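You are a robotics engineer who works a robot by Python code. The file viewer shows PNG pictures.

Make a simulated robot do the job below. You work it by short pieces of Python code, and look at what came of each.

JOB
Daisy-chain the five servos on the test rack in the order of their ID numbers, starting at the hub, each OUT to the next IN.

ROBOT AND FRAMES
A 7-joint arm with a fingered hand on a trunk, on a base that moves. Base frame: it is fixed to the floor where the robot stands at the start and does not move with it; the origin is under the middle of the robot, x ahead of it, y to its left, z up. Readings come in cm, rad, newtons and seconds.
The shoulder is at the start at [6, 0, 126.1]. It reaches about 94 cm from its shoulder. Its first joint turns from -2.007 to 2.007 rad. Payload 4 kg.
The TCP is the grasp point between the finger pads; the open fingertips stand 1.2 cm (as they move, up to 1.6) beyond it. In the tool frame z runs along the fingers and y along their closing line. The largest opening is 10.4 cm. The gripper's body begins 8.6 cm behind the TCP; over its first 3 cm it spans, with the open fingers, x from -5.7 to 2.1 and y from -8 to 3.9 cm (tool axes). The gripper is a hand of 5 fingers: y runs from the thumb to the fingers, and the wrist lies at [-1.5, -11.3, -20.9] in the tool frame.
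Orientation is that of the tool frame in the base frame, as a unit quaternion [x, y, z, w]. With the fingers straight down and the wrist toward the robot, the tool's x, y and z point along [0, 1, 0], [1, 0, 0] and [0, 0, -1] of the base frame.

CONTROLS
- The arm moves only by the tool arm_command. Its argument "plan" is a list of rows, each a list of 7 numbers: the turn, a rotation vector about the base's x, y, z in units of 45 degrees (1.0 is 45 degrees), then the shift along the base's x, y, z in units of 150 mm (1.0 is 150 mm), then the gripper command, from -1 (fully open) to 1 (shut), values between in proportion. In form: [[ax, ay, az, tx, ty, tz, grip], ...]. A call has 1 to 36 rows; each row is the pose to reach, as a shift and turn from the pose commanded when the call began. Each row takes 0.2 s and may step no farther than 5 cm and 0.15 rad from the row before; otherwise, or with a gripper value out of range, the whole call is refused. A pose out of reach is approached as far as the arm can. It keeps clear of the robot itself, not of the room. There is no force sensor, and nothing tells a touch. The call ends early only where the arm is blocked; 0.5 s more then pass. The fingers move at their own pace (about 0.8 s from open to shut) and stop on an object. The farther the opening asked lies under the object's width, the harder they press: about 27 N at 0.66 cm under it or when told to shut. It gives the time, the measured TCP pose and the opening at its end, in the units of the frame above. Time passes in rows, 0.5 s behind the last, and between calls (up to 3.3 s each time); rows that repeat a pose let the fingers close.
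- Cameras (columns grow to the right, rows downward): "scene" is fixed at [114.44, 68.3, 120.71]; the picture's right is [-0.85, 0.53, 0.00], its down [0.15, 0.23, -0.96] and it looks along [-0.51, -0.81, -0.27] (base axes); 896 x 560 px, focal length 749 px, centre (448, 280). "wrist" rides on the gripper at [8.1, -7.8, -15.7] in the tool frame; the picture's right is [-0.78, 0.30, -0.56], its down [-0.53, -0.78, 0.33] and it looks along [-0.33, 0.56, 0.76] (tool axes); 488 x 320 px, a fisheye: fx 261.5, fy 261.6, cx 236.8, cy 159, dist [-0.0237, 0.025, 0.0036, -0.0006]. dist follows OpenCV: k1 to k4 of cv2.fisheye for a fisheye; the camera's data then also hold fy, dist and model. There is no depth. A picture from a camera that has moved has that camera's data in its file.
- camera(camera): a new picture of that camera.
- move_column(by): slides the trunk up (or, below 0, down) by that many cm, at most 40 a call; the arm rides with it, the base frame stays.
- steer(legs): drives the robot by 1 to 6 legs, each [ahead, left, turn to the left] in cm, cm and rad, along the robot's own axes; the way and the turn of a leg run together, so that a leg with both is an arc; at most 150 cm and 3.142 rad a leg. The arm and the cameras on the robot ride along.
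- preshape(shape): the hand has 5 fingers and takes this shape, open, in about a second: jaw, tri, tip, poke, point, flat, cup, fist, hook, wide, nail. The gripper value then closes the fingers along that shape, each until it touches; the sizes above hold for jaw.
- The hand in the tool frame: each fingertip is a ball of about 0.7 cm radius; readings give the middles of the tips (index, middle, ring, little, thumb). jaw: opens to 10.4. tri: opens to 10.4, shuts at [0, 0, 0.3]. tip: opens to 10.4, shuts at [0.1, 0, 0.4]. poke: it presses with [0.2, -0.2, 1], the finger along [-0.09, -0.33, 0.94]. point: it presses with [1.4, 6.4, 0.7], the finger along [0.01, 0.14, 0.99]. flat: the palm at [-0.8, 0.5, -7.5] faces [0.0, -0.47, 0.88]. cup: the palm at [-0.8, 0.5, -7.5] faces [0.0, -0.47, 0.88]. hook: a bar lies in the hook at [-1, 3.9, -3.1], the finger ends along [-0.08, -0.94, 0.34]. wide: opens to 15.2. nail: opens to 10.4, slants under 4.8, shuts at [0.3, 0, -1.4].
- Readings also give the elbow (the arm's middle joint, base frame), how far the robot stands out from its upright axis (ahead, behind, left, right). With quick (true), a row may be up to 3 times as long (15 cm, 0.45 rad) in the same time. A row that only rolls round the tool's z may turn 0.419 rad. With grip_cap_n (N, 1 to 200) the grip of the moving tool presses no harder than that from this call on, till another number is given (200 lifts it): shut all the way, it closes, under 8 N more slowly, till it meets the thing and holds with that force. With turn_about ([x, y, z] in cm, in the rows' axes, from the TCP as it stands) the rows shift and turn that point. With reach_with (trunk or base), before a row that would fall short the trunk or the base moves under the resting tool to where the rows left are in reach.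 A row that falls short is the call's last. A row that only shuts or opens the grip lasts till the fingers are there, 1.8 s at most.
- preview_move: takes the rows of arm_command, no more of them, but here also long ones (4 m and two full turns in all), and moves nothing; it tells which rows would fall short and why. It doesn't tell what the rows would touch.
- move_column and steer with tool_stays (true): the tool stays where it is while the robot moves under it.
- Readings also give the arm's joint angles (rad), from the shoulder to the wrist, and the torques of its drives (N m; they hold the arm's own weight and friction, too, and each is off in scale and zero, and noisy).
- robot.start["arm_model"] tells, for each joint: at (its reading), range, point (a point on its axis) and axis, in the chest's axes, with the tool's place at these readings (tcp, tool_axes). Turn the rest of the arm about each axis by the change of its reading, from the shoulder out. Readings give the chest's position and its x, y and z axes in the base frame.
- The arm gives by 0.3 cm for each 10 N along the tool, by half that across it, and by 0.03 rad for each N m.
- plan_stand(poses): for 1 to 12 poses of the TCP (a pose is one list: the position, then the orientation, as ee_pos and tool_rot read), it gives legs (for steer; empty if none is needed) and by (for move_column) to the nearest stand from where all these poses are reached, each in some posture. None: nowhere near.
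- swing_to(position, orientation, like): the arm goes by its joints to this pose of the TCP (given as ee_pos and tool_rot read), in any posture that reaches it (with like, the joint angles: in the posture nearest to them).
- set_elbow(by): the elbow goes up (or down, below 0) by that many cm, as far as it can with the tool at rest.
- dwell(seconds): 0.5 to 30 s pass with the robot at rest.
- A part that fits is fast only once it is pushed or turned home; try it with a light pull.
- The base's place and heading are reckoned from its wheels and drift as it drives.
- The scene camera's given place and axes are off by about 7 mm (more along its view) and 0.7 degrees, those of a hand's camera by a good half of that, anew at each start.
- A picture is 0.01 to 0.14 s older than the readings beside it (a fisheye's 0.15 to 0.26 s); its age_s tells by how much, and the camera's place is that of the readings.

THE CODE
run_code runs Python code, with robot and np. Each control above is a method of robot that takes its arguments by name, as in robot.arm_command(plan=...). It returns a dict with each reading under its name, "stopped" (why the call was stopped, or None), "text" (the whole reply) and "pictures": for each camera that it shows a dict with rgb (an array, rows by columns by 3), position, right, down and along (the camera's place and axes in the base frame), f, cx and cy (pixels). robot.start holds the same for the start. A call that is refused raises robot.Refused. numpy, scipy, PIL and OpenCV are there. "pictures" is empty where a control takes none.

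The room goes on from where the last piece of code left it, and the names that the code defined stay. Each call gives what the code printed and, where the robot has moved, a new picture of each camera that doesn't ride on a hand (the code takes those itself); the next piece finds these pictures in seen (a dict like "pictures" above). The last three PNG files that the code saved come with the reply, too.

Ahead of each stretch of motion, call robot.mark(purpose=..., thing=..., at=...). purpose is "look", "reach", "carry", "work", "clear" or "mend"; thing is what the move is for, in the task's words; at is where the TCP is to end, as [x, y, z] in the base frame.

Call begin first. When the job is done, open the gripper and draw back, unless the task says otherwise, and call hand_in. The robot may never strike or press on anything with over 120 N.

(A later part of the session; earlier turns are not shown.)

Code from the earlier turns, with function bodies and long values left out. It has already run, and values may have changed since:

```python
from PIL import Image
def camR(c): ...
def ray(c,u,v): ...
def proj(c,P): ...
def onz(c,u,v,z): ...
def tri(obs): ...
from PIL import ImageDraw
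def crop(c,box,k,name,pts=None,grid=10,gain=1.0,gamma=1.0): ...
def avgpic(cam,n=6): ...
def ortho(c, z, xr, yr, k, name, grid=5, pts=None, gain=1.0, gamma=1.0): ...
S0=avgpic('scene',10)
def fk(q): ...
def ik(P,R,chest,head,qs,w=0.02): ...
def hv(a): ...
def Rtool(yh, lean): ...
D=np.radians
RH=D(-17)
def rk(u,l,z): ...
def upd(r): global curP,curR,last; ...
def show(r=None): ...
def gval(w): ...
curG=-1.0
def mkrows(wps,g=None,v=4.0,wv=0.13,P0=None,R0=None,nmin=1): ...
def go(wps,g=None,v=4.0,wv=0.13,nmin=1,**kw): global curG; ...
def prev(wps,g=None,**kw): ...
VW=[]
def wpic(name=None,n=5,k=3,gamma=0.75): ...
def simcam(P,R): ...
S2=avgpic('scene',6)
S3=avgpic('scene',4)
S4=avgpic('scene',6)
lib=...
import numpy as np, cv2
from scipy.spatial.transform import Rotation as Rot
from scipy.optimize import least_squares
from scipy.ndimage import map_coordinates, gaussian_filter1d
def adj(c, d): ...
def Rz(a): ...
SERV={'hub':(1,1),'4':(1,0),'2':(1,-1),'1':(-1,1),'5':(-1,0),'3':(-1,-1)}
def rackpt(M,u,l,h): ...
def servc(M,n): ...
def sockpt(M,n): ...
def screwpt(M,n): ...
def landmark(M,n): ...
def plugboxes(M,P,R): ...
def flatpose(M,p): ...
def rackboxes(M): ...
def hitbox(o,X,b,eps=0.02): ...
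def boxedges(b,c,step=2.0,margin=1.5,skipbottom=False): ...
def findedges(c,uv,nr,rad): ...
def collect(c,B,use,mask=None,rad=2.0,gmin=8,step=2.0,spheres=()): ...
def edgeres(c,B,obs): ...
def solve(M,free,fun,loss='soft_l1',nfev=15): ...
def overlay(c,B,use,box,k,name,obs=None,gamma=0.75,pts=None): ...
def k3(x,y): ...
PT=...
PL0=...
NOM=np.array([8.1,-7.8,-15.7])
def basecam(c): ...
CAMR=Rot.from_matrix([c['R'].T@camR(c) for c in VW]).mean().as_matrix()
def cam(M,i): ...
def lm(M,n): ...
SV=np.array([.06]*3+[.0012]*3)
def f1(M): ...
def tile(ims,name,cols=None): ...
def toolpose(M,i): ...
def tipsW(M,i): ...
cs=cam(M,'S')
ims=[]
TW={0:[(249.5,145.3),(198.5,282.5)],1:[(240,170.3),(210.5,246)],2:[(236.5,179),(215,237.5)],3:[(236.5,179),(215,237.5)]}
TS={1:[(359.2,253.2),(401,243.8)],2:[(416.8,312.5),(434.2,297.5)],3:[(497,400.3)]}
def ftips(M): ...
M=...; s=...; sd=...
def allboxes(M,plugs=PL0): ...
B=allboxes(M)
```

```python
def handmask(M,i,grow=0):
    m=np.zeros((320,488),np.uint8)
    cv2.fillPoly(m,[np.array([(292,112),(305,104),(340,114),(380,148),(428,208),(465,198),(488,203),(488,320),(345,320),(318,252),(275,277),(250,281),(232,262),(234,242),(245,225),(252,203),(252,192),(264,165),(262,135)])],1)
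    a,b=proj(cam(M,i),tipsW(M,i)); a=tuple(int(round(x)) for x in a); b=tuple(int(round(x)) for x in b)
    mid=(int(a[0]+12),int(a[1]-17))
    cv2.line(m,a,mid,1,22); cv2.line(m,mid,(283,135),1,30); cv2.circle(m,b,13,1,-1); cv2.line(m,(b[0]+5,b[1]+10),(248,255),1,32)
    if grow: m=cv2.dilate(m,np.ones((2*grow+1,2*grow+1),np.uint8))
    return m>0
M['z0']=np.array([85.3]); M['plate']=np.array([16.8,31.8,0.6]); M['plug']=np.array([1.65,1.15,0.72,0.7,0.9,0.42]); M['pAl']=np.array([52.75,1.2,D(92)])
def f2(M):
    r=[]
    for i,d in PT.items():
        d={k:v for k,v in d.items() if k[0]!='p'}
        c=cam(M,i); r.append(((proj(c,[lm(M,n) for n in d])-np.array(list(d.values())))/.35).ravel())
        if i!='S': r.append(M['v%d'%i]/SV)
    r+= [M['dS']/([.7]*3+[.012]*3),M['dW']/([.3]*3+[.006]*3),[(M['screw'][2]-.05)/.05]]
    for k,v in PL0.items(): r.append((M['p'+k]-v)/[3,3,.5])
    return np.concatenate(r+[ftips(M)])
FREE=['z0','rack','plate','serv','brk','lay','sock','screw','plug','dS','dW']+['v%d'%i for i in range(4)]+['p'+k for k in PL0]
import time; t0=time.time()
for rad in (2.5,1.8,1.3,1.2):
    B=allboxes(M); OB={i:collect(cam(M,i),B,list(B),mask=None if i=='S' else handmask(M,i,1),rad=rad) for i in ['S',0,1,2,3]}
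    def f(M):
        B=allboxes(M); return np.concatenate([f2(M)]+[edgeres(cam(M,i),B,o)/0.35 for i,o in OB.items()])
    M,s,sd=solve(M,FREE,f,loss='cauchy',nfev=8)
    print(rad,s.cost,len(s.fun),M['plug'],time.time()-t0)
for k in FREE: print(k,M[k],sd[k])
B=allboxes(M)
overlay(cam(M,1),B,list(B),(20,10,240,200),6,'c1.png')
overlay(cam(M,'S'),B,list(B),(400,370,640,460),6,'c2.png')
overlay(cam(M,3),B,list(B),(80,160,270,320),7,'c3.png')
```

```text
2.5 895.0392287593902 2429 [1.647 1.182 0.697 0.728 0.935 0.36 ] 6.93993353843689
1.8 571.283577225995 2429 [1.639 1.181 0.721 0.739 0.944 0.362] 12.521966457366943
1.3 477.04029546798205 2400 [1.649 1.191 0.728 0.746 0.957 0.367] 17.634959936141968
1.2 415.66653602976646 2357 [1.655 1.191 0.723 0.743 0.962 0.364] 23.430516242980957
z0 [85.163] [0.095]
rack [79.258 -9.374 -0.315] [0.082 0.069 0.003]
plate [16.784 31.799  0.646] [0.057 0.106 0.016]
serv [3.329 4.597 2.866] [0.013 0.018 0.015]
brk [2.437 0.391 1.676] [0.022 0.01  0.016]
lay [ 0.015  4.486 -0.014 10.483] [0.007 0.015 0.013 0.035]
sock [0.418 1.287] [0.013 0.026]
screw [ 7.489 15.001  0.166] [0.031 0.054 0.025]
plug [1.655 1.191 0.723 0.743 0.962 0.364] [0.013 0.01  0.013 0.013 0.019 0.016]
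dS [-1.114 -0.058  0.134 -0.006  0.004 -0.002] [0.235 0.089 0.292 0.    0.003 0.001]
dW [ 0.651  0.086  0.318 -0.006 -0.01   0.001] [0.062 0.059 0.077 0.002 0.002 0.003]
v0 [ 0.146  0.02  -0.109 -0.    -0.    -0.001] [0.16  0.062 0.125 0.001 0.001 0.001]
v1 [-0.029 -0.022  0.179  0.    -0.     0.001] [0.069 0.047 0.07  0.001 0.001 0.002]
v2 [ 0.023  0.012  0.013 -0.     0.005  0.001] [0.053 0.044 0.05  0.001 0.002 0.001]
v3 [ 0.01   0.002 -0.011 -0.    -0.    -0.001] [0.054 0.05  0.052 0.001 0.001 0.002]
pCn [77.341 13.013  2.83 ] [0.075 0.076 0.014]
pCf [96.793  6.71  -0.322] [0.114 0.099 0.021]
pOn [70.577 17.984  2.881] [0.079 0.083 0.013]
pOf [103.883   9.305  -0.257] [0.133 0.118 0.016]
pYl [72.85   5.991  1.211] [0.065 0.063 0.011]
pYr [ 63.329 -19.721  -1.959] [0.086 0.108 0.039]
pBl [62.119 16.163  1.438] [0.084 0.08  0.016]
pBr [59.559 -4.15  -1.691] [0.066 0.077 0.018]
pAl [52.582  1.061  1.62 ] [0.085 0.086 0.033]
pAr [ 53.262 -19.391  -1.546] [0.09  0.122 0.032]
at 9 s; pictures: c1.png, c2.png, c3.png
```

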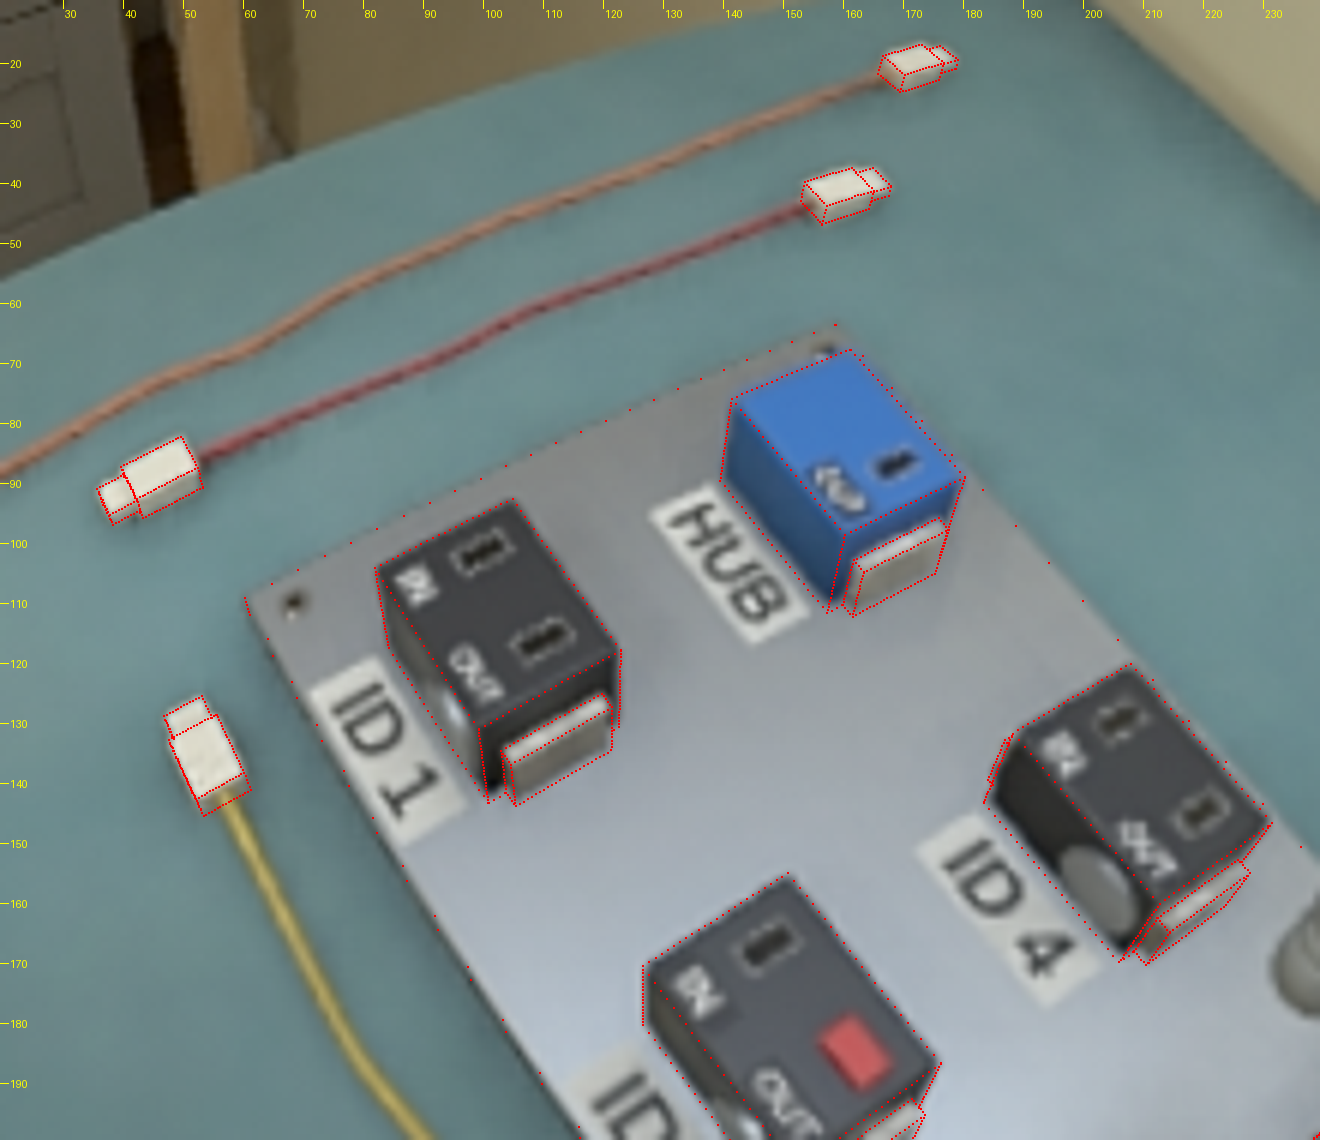

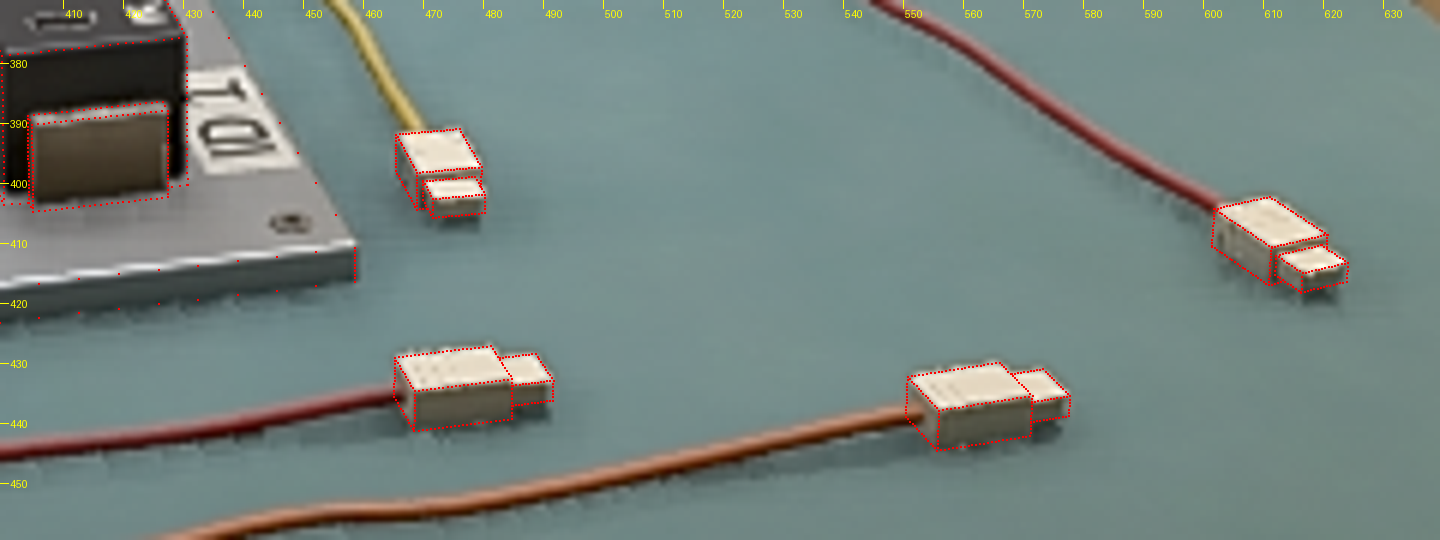

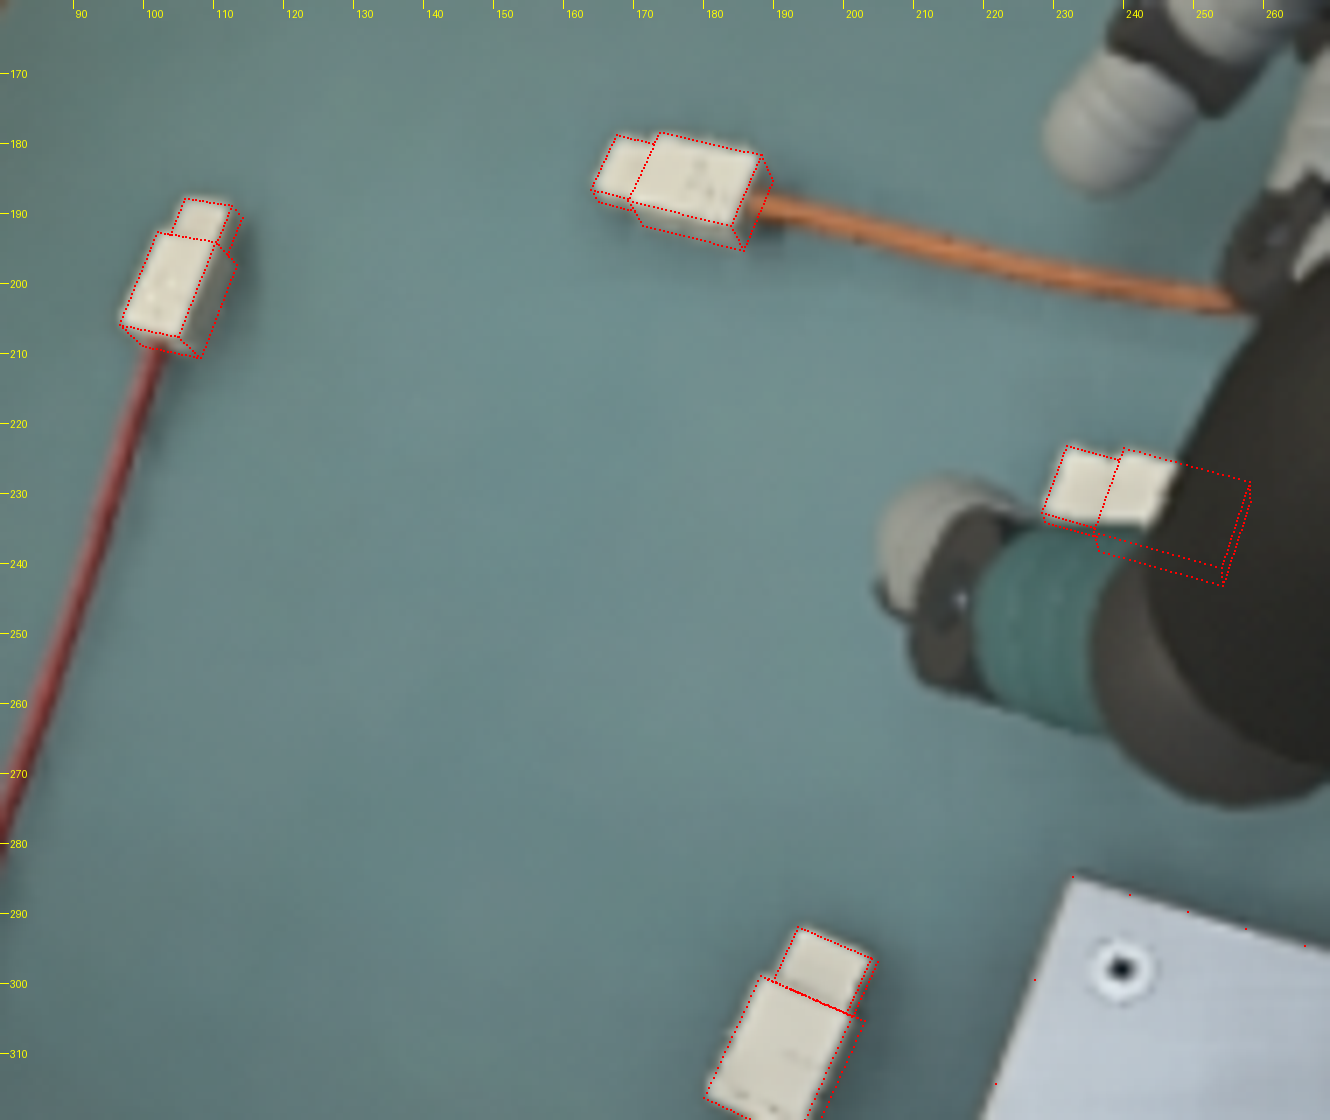

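```python
def setcur(i=-1):
    global curP,curR
    i=i%len(VW); curP,curR=toolpose(M,i)
def pickpose(p,opt,lean,back=0.2,dz=0.0,tipc=np.array([0.03,-0.06,0.32])):
    # opt B: nose to the left of y, little finger low ; opt A: nose to the right of y, camera low
    R=Rtool(p[2]-np.pi/2,lean) if opt=='B' else Rtool(p[2]+np.pi/2,-lean)
    pin=np.array([p[0],p[1],M['z0'][0]+0.68+dz])-back*hv(p[2])
    return pin-R@tipc,R
setcur()
P,R=pickpose(M['pCn'],'B',D(40),dz=0.08); print(curP,P)
robot.mark(purpose="reach",thing="first plug of the hub cable",at=[float(x) for x in P])
go([(P+[0,0,1.5],R,2.0),(P,R,0.7)],g=gval(2.6))
c=wpic(); M['v%d'%(len(VW)-1)]=np.zeros(6); S5=avgpic('scene',6)
B=allboxes(M); i=len(VW)-1
overlay(cam(M,i),B,['bCn','nCn','bOn','nOn','bYl','nYl','plate'],(140,140,300,280),8,'c1.png',pts=proj(cam(M,i),tipsW(M,i)))
def scam(S): return adj(S,M['dS'])
overlay(scam(S5),B,['bCn','nCn'],(390,380,520,460),10,'c2.png',pts=proj(scam(S5),tipsW(M,i)),gamma=0.6)
print(tipsW(M,i))
```

```text
[76.242 13.46  90.475] [77.767 12.939 86.148]
t 10.7 stopped None pos [77.72, 12.75, 86.32] rot [0.146, 0.928, 0.053, -0.339] w 2.28 tips [-0.03, 1.86, 0.39] [0.14, -1.88, 0.22]
  q [0.215, 1.574, 0.372, 0.876, 0.417, 1.232, -1.382] tau [-0.59, -20.83, 2.44, -4.09, 0.23, 0.35, -0.14] elbow [64.15, -7.27, 126.37] chest [24.16, 0.09, 126.68]
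  rows 4 err [-0.05 -0.19  0.17] [ 0.01  0.13 -0.01]
[[78.145 14.745 85.943]
 [76.971 11.194 86.185]]
at 11 s; pictures: scene, c1.png, c2.png
```

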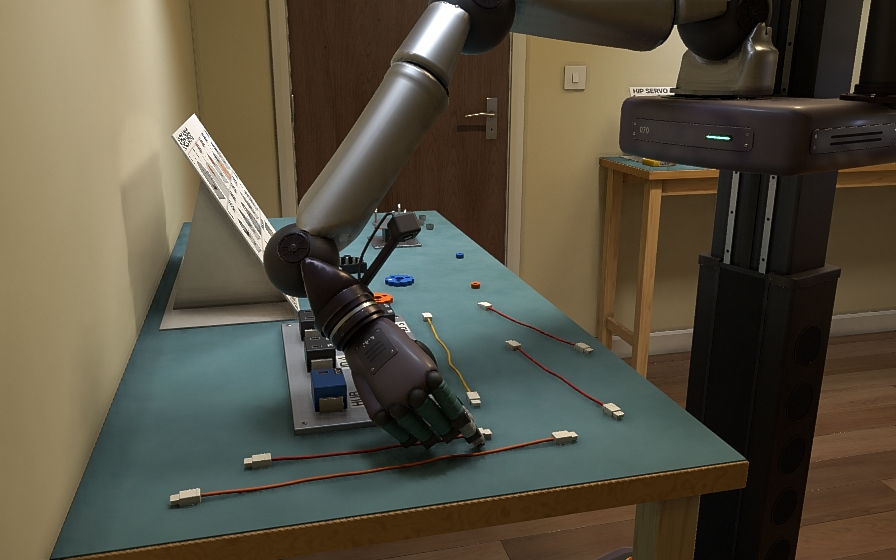

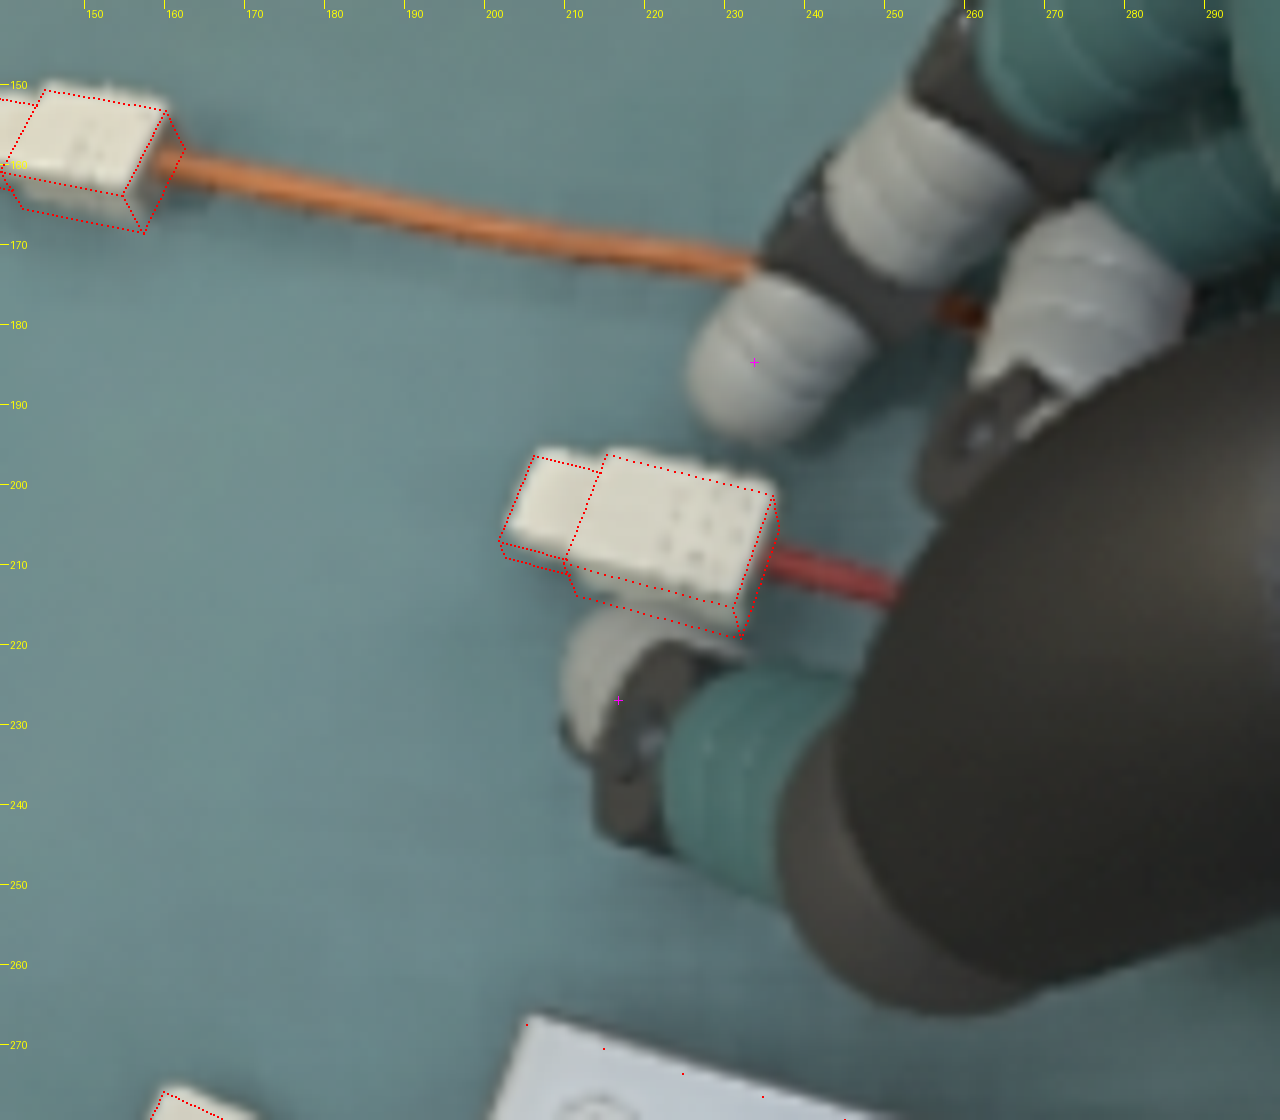

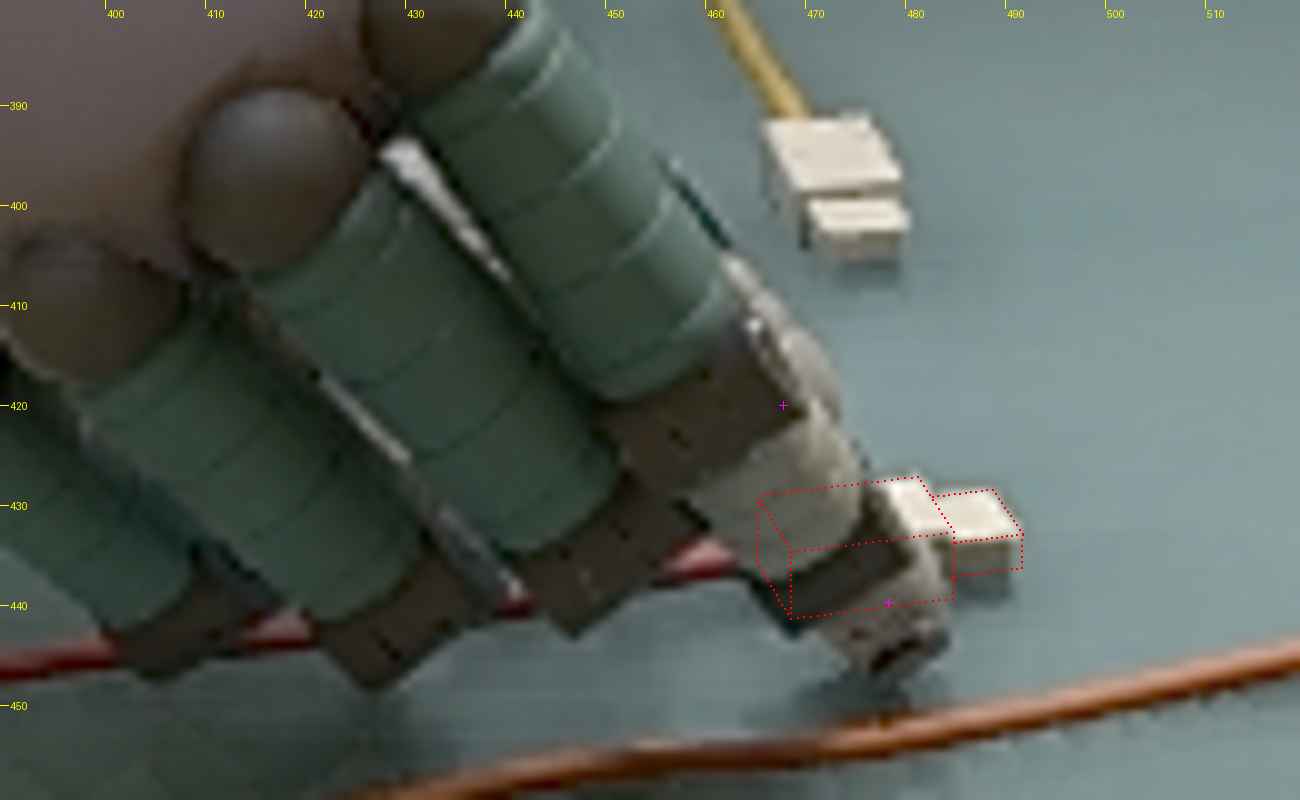

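```python
def locate(i,B,use=None,pts=None,rads=(2.5,1.5,1.2),extra=None,verbose=True):
    global M
    k='v%d'%i; M.setdefault(k,np.zeros(6))
    for rad in rads:
        mk=handmask(M,i,1)
        if extra is not None: mk=mk|extra
        ob=collect(cam(M,i),B,use or list(B),mask=mk,rad=rad)
        def f(M):
            c=cam(M,i); r=[edgeres(c,B,ob)/0.35,M[k]/(SV*[1.2,1.2,1.2,1.5,1.5,1.5])]
            if pts: r.append(((proj(c,[lm(M,n) for n in pts])-np.array(list(pts.values())))/.3).ravel())
            return np.concatenate(r)
        M,s,sd=solve(M,[k],f,loss='soft_l1',nfev=10)
    if verbose: print('view',i,'n',len(s.fun),'rms',np.sqrt(np.mean(s.fun**2)).round(2),'corr',M[k],'tool',toolpose(M,i)[0])
    return ob
ob=locate(4,B)
print(tri([(cam(M,4),234.3,186.6),(scam(S5),477.5,440.3)]))
print(tipsW(M,4))
P,R=toolpose(M,4)
for uv,y in (((234.3,186.6),1.8),((219.8,225),-1.9)):
    c=cam(M,4); o=R.T@(c['position']-P); d=R.T@ray(c,*uv)
    for z in (0.2,0.3,0.4): 
        q=o+d*(z-o[2])/d[2]; print(q,P+R@q)
```

```text
view 4 n 182 rms 0.63 corr [-0.032  0.061 -0.036 -0.001 -0.001 -0.   ] tool [77.744 12.813 86.246]
(array([78.124, 14.566, 85.794]), [array([-0.,  0.]), array([-0.,  0.])])
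[[78.099 14.652 85.925]
 [76.928 11.101 86.172]]
[-0.034  1.639  0.2  ] [78.151 14.404 86.068]
[-0.081  1.696  0.3  ] [78.141 14.467 85.961]
[-0.128  1.753  0.4  ] [78.131 14.53  85.854]
[-0.011 -1.643  0.2  ] [77.122 11.286 86.09 ]
[-0.057 -1.607  0.3  ] [77.106 11.33  85.983]
[-0.104 -1.57   0.4  ] [77.09  11.373 85.877]
at 11 s; pictures: none, as the robot has not moved
```

```python
def rel(steps,**kw):
    # steps: list of (shift cm, rotvec rad or None, grip or None)
    global curG
    rows=[]
    for sh,rv,g in steps:
        if g is not None: curG=g
        rows.append([float(x) for x in np.r_[(np.zeros(3) if rv is None else np.array(rv))/(np.pi/4),np.array(sh)/15,curG]])
    r=robot.arm_command(plan=rows,**kw); upd(r); show(); return r
def newview(n=5):
    c=wpic(n=n); i=len(VW)-1; M['v%d'%i]=np.zeros(6); c['S']=avgpic('scene',5); return i
sh=np.array([0.0,0.08,-0.17])
rel([(sh,None,None),(sh,None,1.0)],grip_cap_n=20)
i=newview()
ob=locate(i,B,use=[k for k in B if 'Cn' not in k])
overlay(cam(M,i),B,['bCn','nCn'],(180,160,280,250),12,'c1.png',pts=proj(cam(M,i),tipsW(M,i)))
overlay(scam(VW[i]['S']),B,['bCn','nCn'],(420,395,510,460),14,'c2.png',pts=proj(scam(S5),tipsW(M,i)),gamma=0.6)
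print(tipsW(M,i))
```

```text
t 11.7 stopped None pos [77.92, 12.94, 86.29] rot [0.147, 0.928, 0.054, -0.339] w 0.75 tips [0.15, 1.18, 0.42] [0.08, -1.42, 0.29]
  q [0.211, 1.58, 0.375, 0.867, 0.419, 1.236, -1.381] tau [-0.29, -19.37, 1.78, -3.21, -0.09, -0.08, -0.23] elbow [64.18, -7.51, 126.22] chest [24.13, 0.09, 126.68]
view 5 n 149 rms 0.61 corr [-0.021 -0.126 -0.001 -0.001  0.    -0.001] tool [77.926 13.061 86.311]
[[77.924 14.303 86.09 ]
 [77.252 11.787 86.137]]
at 12 s; pictures: scene, c1.png, c2.png
```

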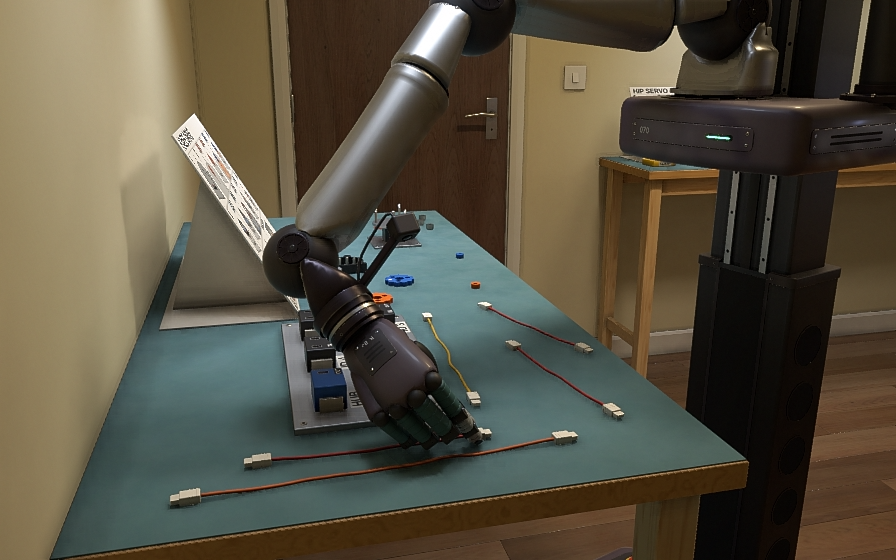

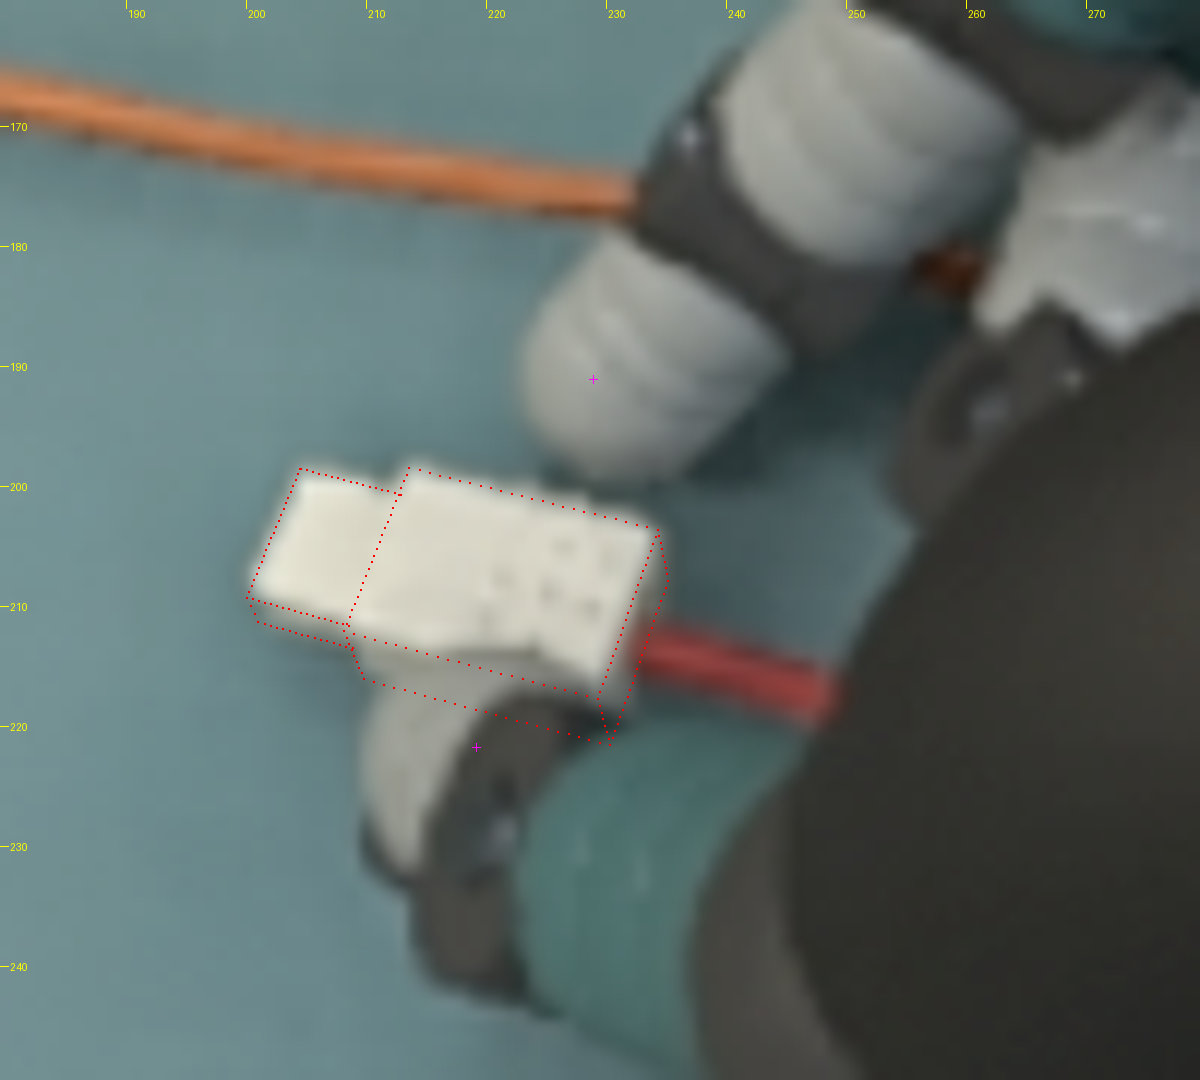

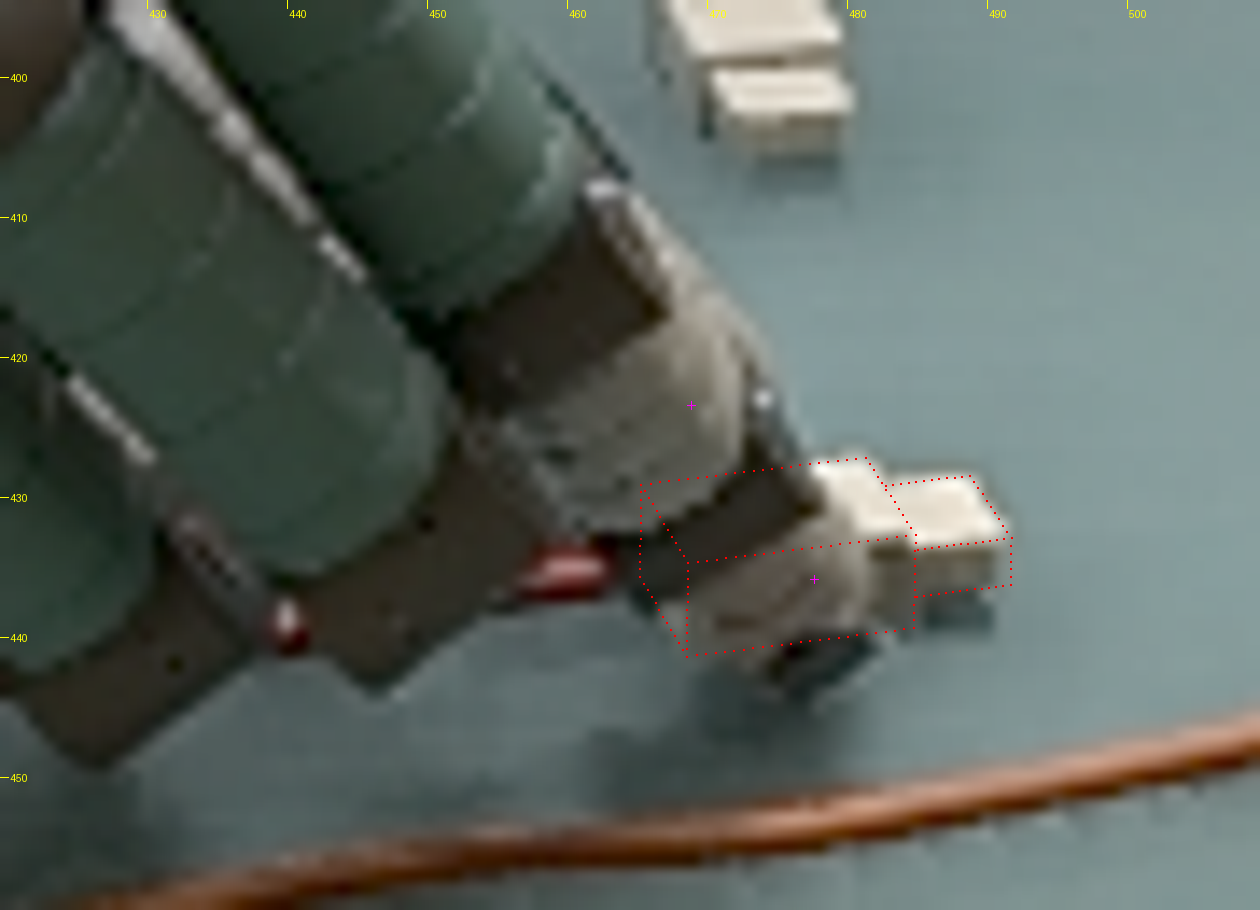

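```python
a=avgpic('wrist',3); print(np.abs(a['rgb'].astype(float)-VW[5]['rgb'])[170:240,200:250].mean())
robot.mark(purpose="carry",thing="first plug of the hub cable to the hub's OUT",at=[float(x) for x in sockpt(M,'hub')+[0,0,2]])
rel([([0,0,0.5],None,None),([0,0,1.2],None,None),([0,0,2.0],None,None)])
i=newview()
ob=locate(i,B,use=[k for k in B if 'Cn' not in k])
def intool(M,i,P,R):
    Pt,Rt=toolpose(M,i); return Rt.T@(P-Pt),Rt.T@R
def fromtool(M,i,p,r):
    Pt,Rt=toolpose(M,i); return Pt+Rt@p,Rt@r
H0=intool(M,5,*flatpose(M,M['pCn'])); print(H0)
Bh=dict(zip(('bH','nH'),plugboxes(M,*fromtool(M,i,*H0))))
overlay(cam(M,i),Bh,list(Bh),(180,160,280,250),12,'c1.png',pts=proj(cam(M,i),tipsW(M,i)))
overlay(scam(VW[i]['S']),Bh,list(Bh),(420,385,510,450),14,'c2.png',pts=proj(scam(S5),tipsW(M,i)),gamma=0.6)
```

```text
1.215142857142857
t 12.9 stopped None pos [77.78, 12.72, 87.93] rot [0.148, 0.927, 0.053, -0.34] w 0.31 tips [0.2, 0.36, 0.3] [0.1, -0.72, 0.21]
  q [0.222, 1.529, 0.379, 0.92, 0.417, 1.229, -1.37] tau [-0.78, -22.17, 3.58, -4.53, 0.81, 0.79, -0.01] elbow [64.24, -7.83, 128.02] chest [24.18, 0.08, 126.67]
view 6 n 138 rms 0.53 corr [-0.001 -0.121 -0.064 -0.     0.001 -0.   ] tool [77.896 12.834 88.029]
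(array([-0.093, -0.228,  0.951]), array([[ 0.764,  0.   ,  0.645],
       [-0.002, -1.   ,  0.003],
       [ 0.645, -0.003, -0.764]]))
at 13 s; pictures: scene, c1.png, c2.png
```

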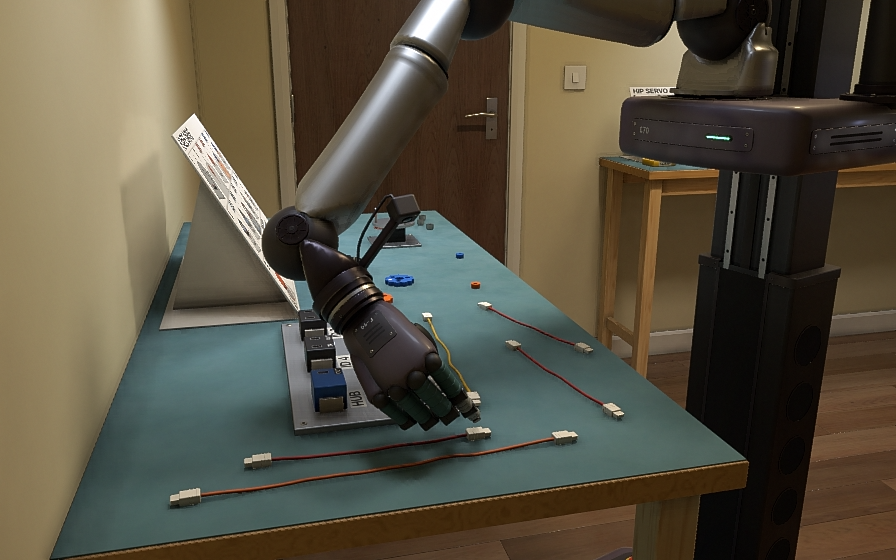

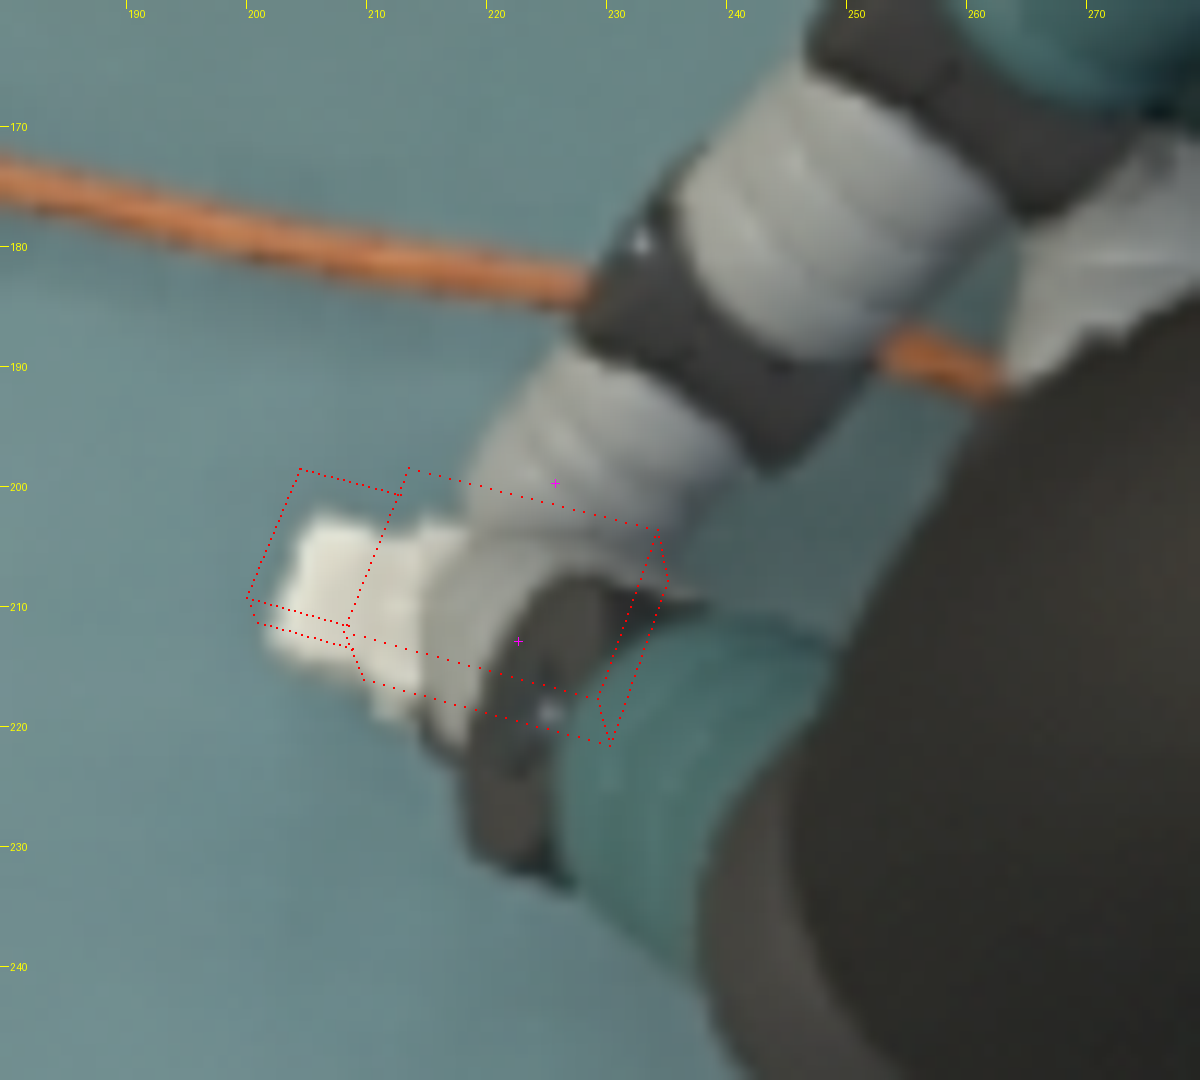

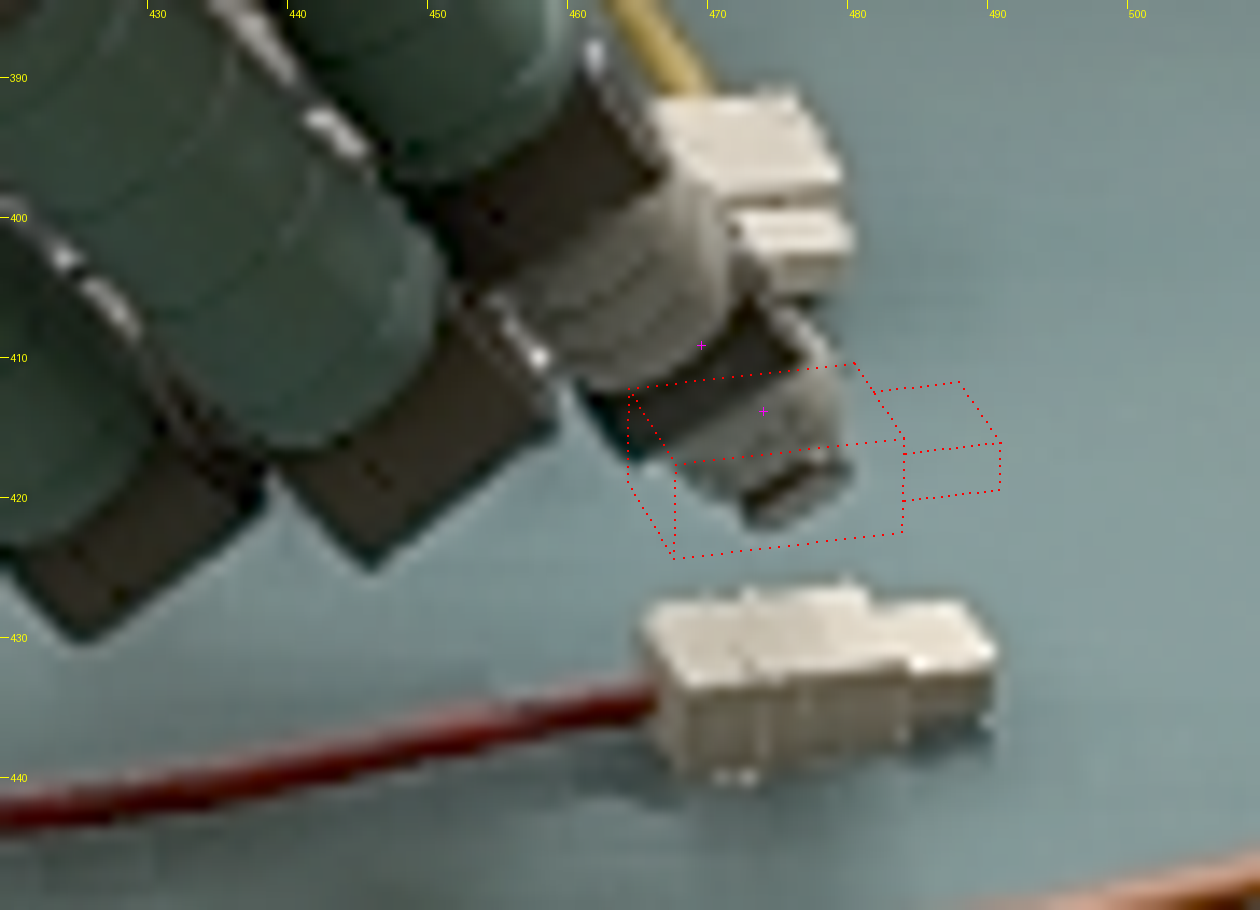

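```python
robot.mark(purpose="mend",thing="first plug of the hub cable (pinch slid off)",at=[77.8,12.9,86.3])
r=robot.preshape(shape='nail'); upd(r); show(); curG=-1.0
rel([([0,0,0],None,gval(2.4))])
print(last['fingertips'])
i=newview(); ob=locate(i,B,use=[k for k in B if 'Cn' not in k])
overlay(cam(M,i),B,['bCn','nCn'],(180,140,310,270),9,'c1.png',pts=proj(cam(M,i),tipsW(M,i)),gamma=0.6)
overlay(scam(VW[i]['S']),B,['bCn','nCn'],(400,350,510,450),11,'c2.png',pts=proj(scam(S5),tipsW(M,i)),gamma=0.55)
```

```text
t 13.8 stopped None pos [77.77, 12.73, 87.92] rot [0.148, 0.927, 0.053, -0.34] w 9.52 tips [-0.05, 5.38, 0.41] [0.09, -5.54, 0.32]
  q [0.222, 1.529, 0.379, 0.92, 0.417, 1.23, -1.37] tau [-0.49, -22.79, 3.72, -4.22, 0.82, 0.69, 0.01] elbow [64.24, -7.83, 128.02] chest [24.18, 0.08, 126.67]
t 15.9 stopped None pos [77.77, 12.73, 87.91] rot [0.148, 0.927, 0.053, -0.34] w 2.25 tips [0.33, 1.6, -1.44] [0.16, -1.81, -1.6]
  q [0.222, 1.529, 0.379, 0.92, 0.417, 1.23, -1.37] tau [-0.48, -22.56, 3.48, -4.04, 0.8, 0.68, -0.08] elbow [64.24, -7.83, 128.02] chest [24.18, 0.08, 126.67]
[[0.33, 1.6, -1.44], [-0.86, -0.43, -4.77], [-2.52, -0.72, -5.65], [-3.56, -0.74, -6.2], [0.16, -1.81, -1.6]]
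view 7 n 142 rms 0.52 corr [ 0.002 -0.138 -0.078  0.     0.001 -0.   ] tool [77.88  12.859 88.036]
at 16 s; pictures: scene, c1.png, c2.png
```

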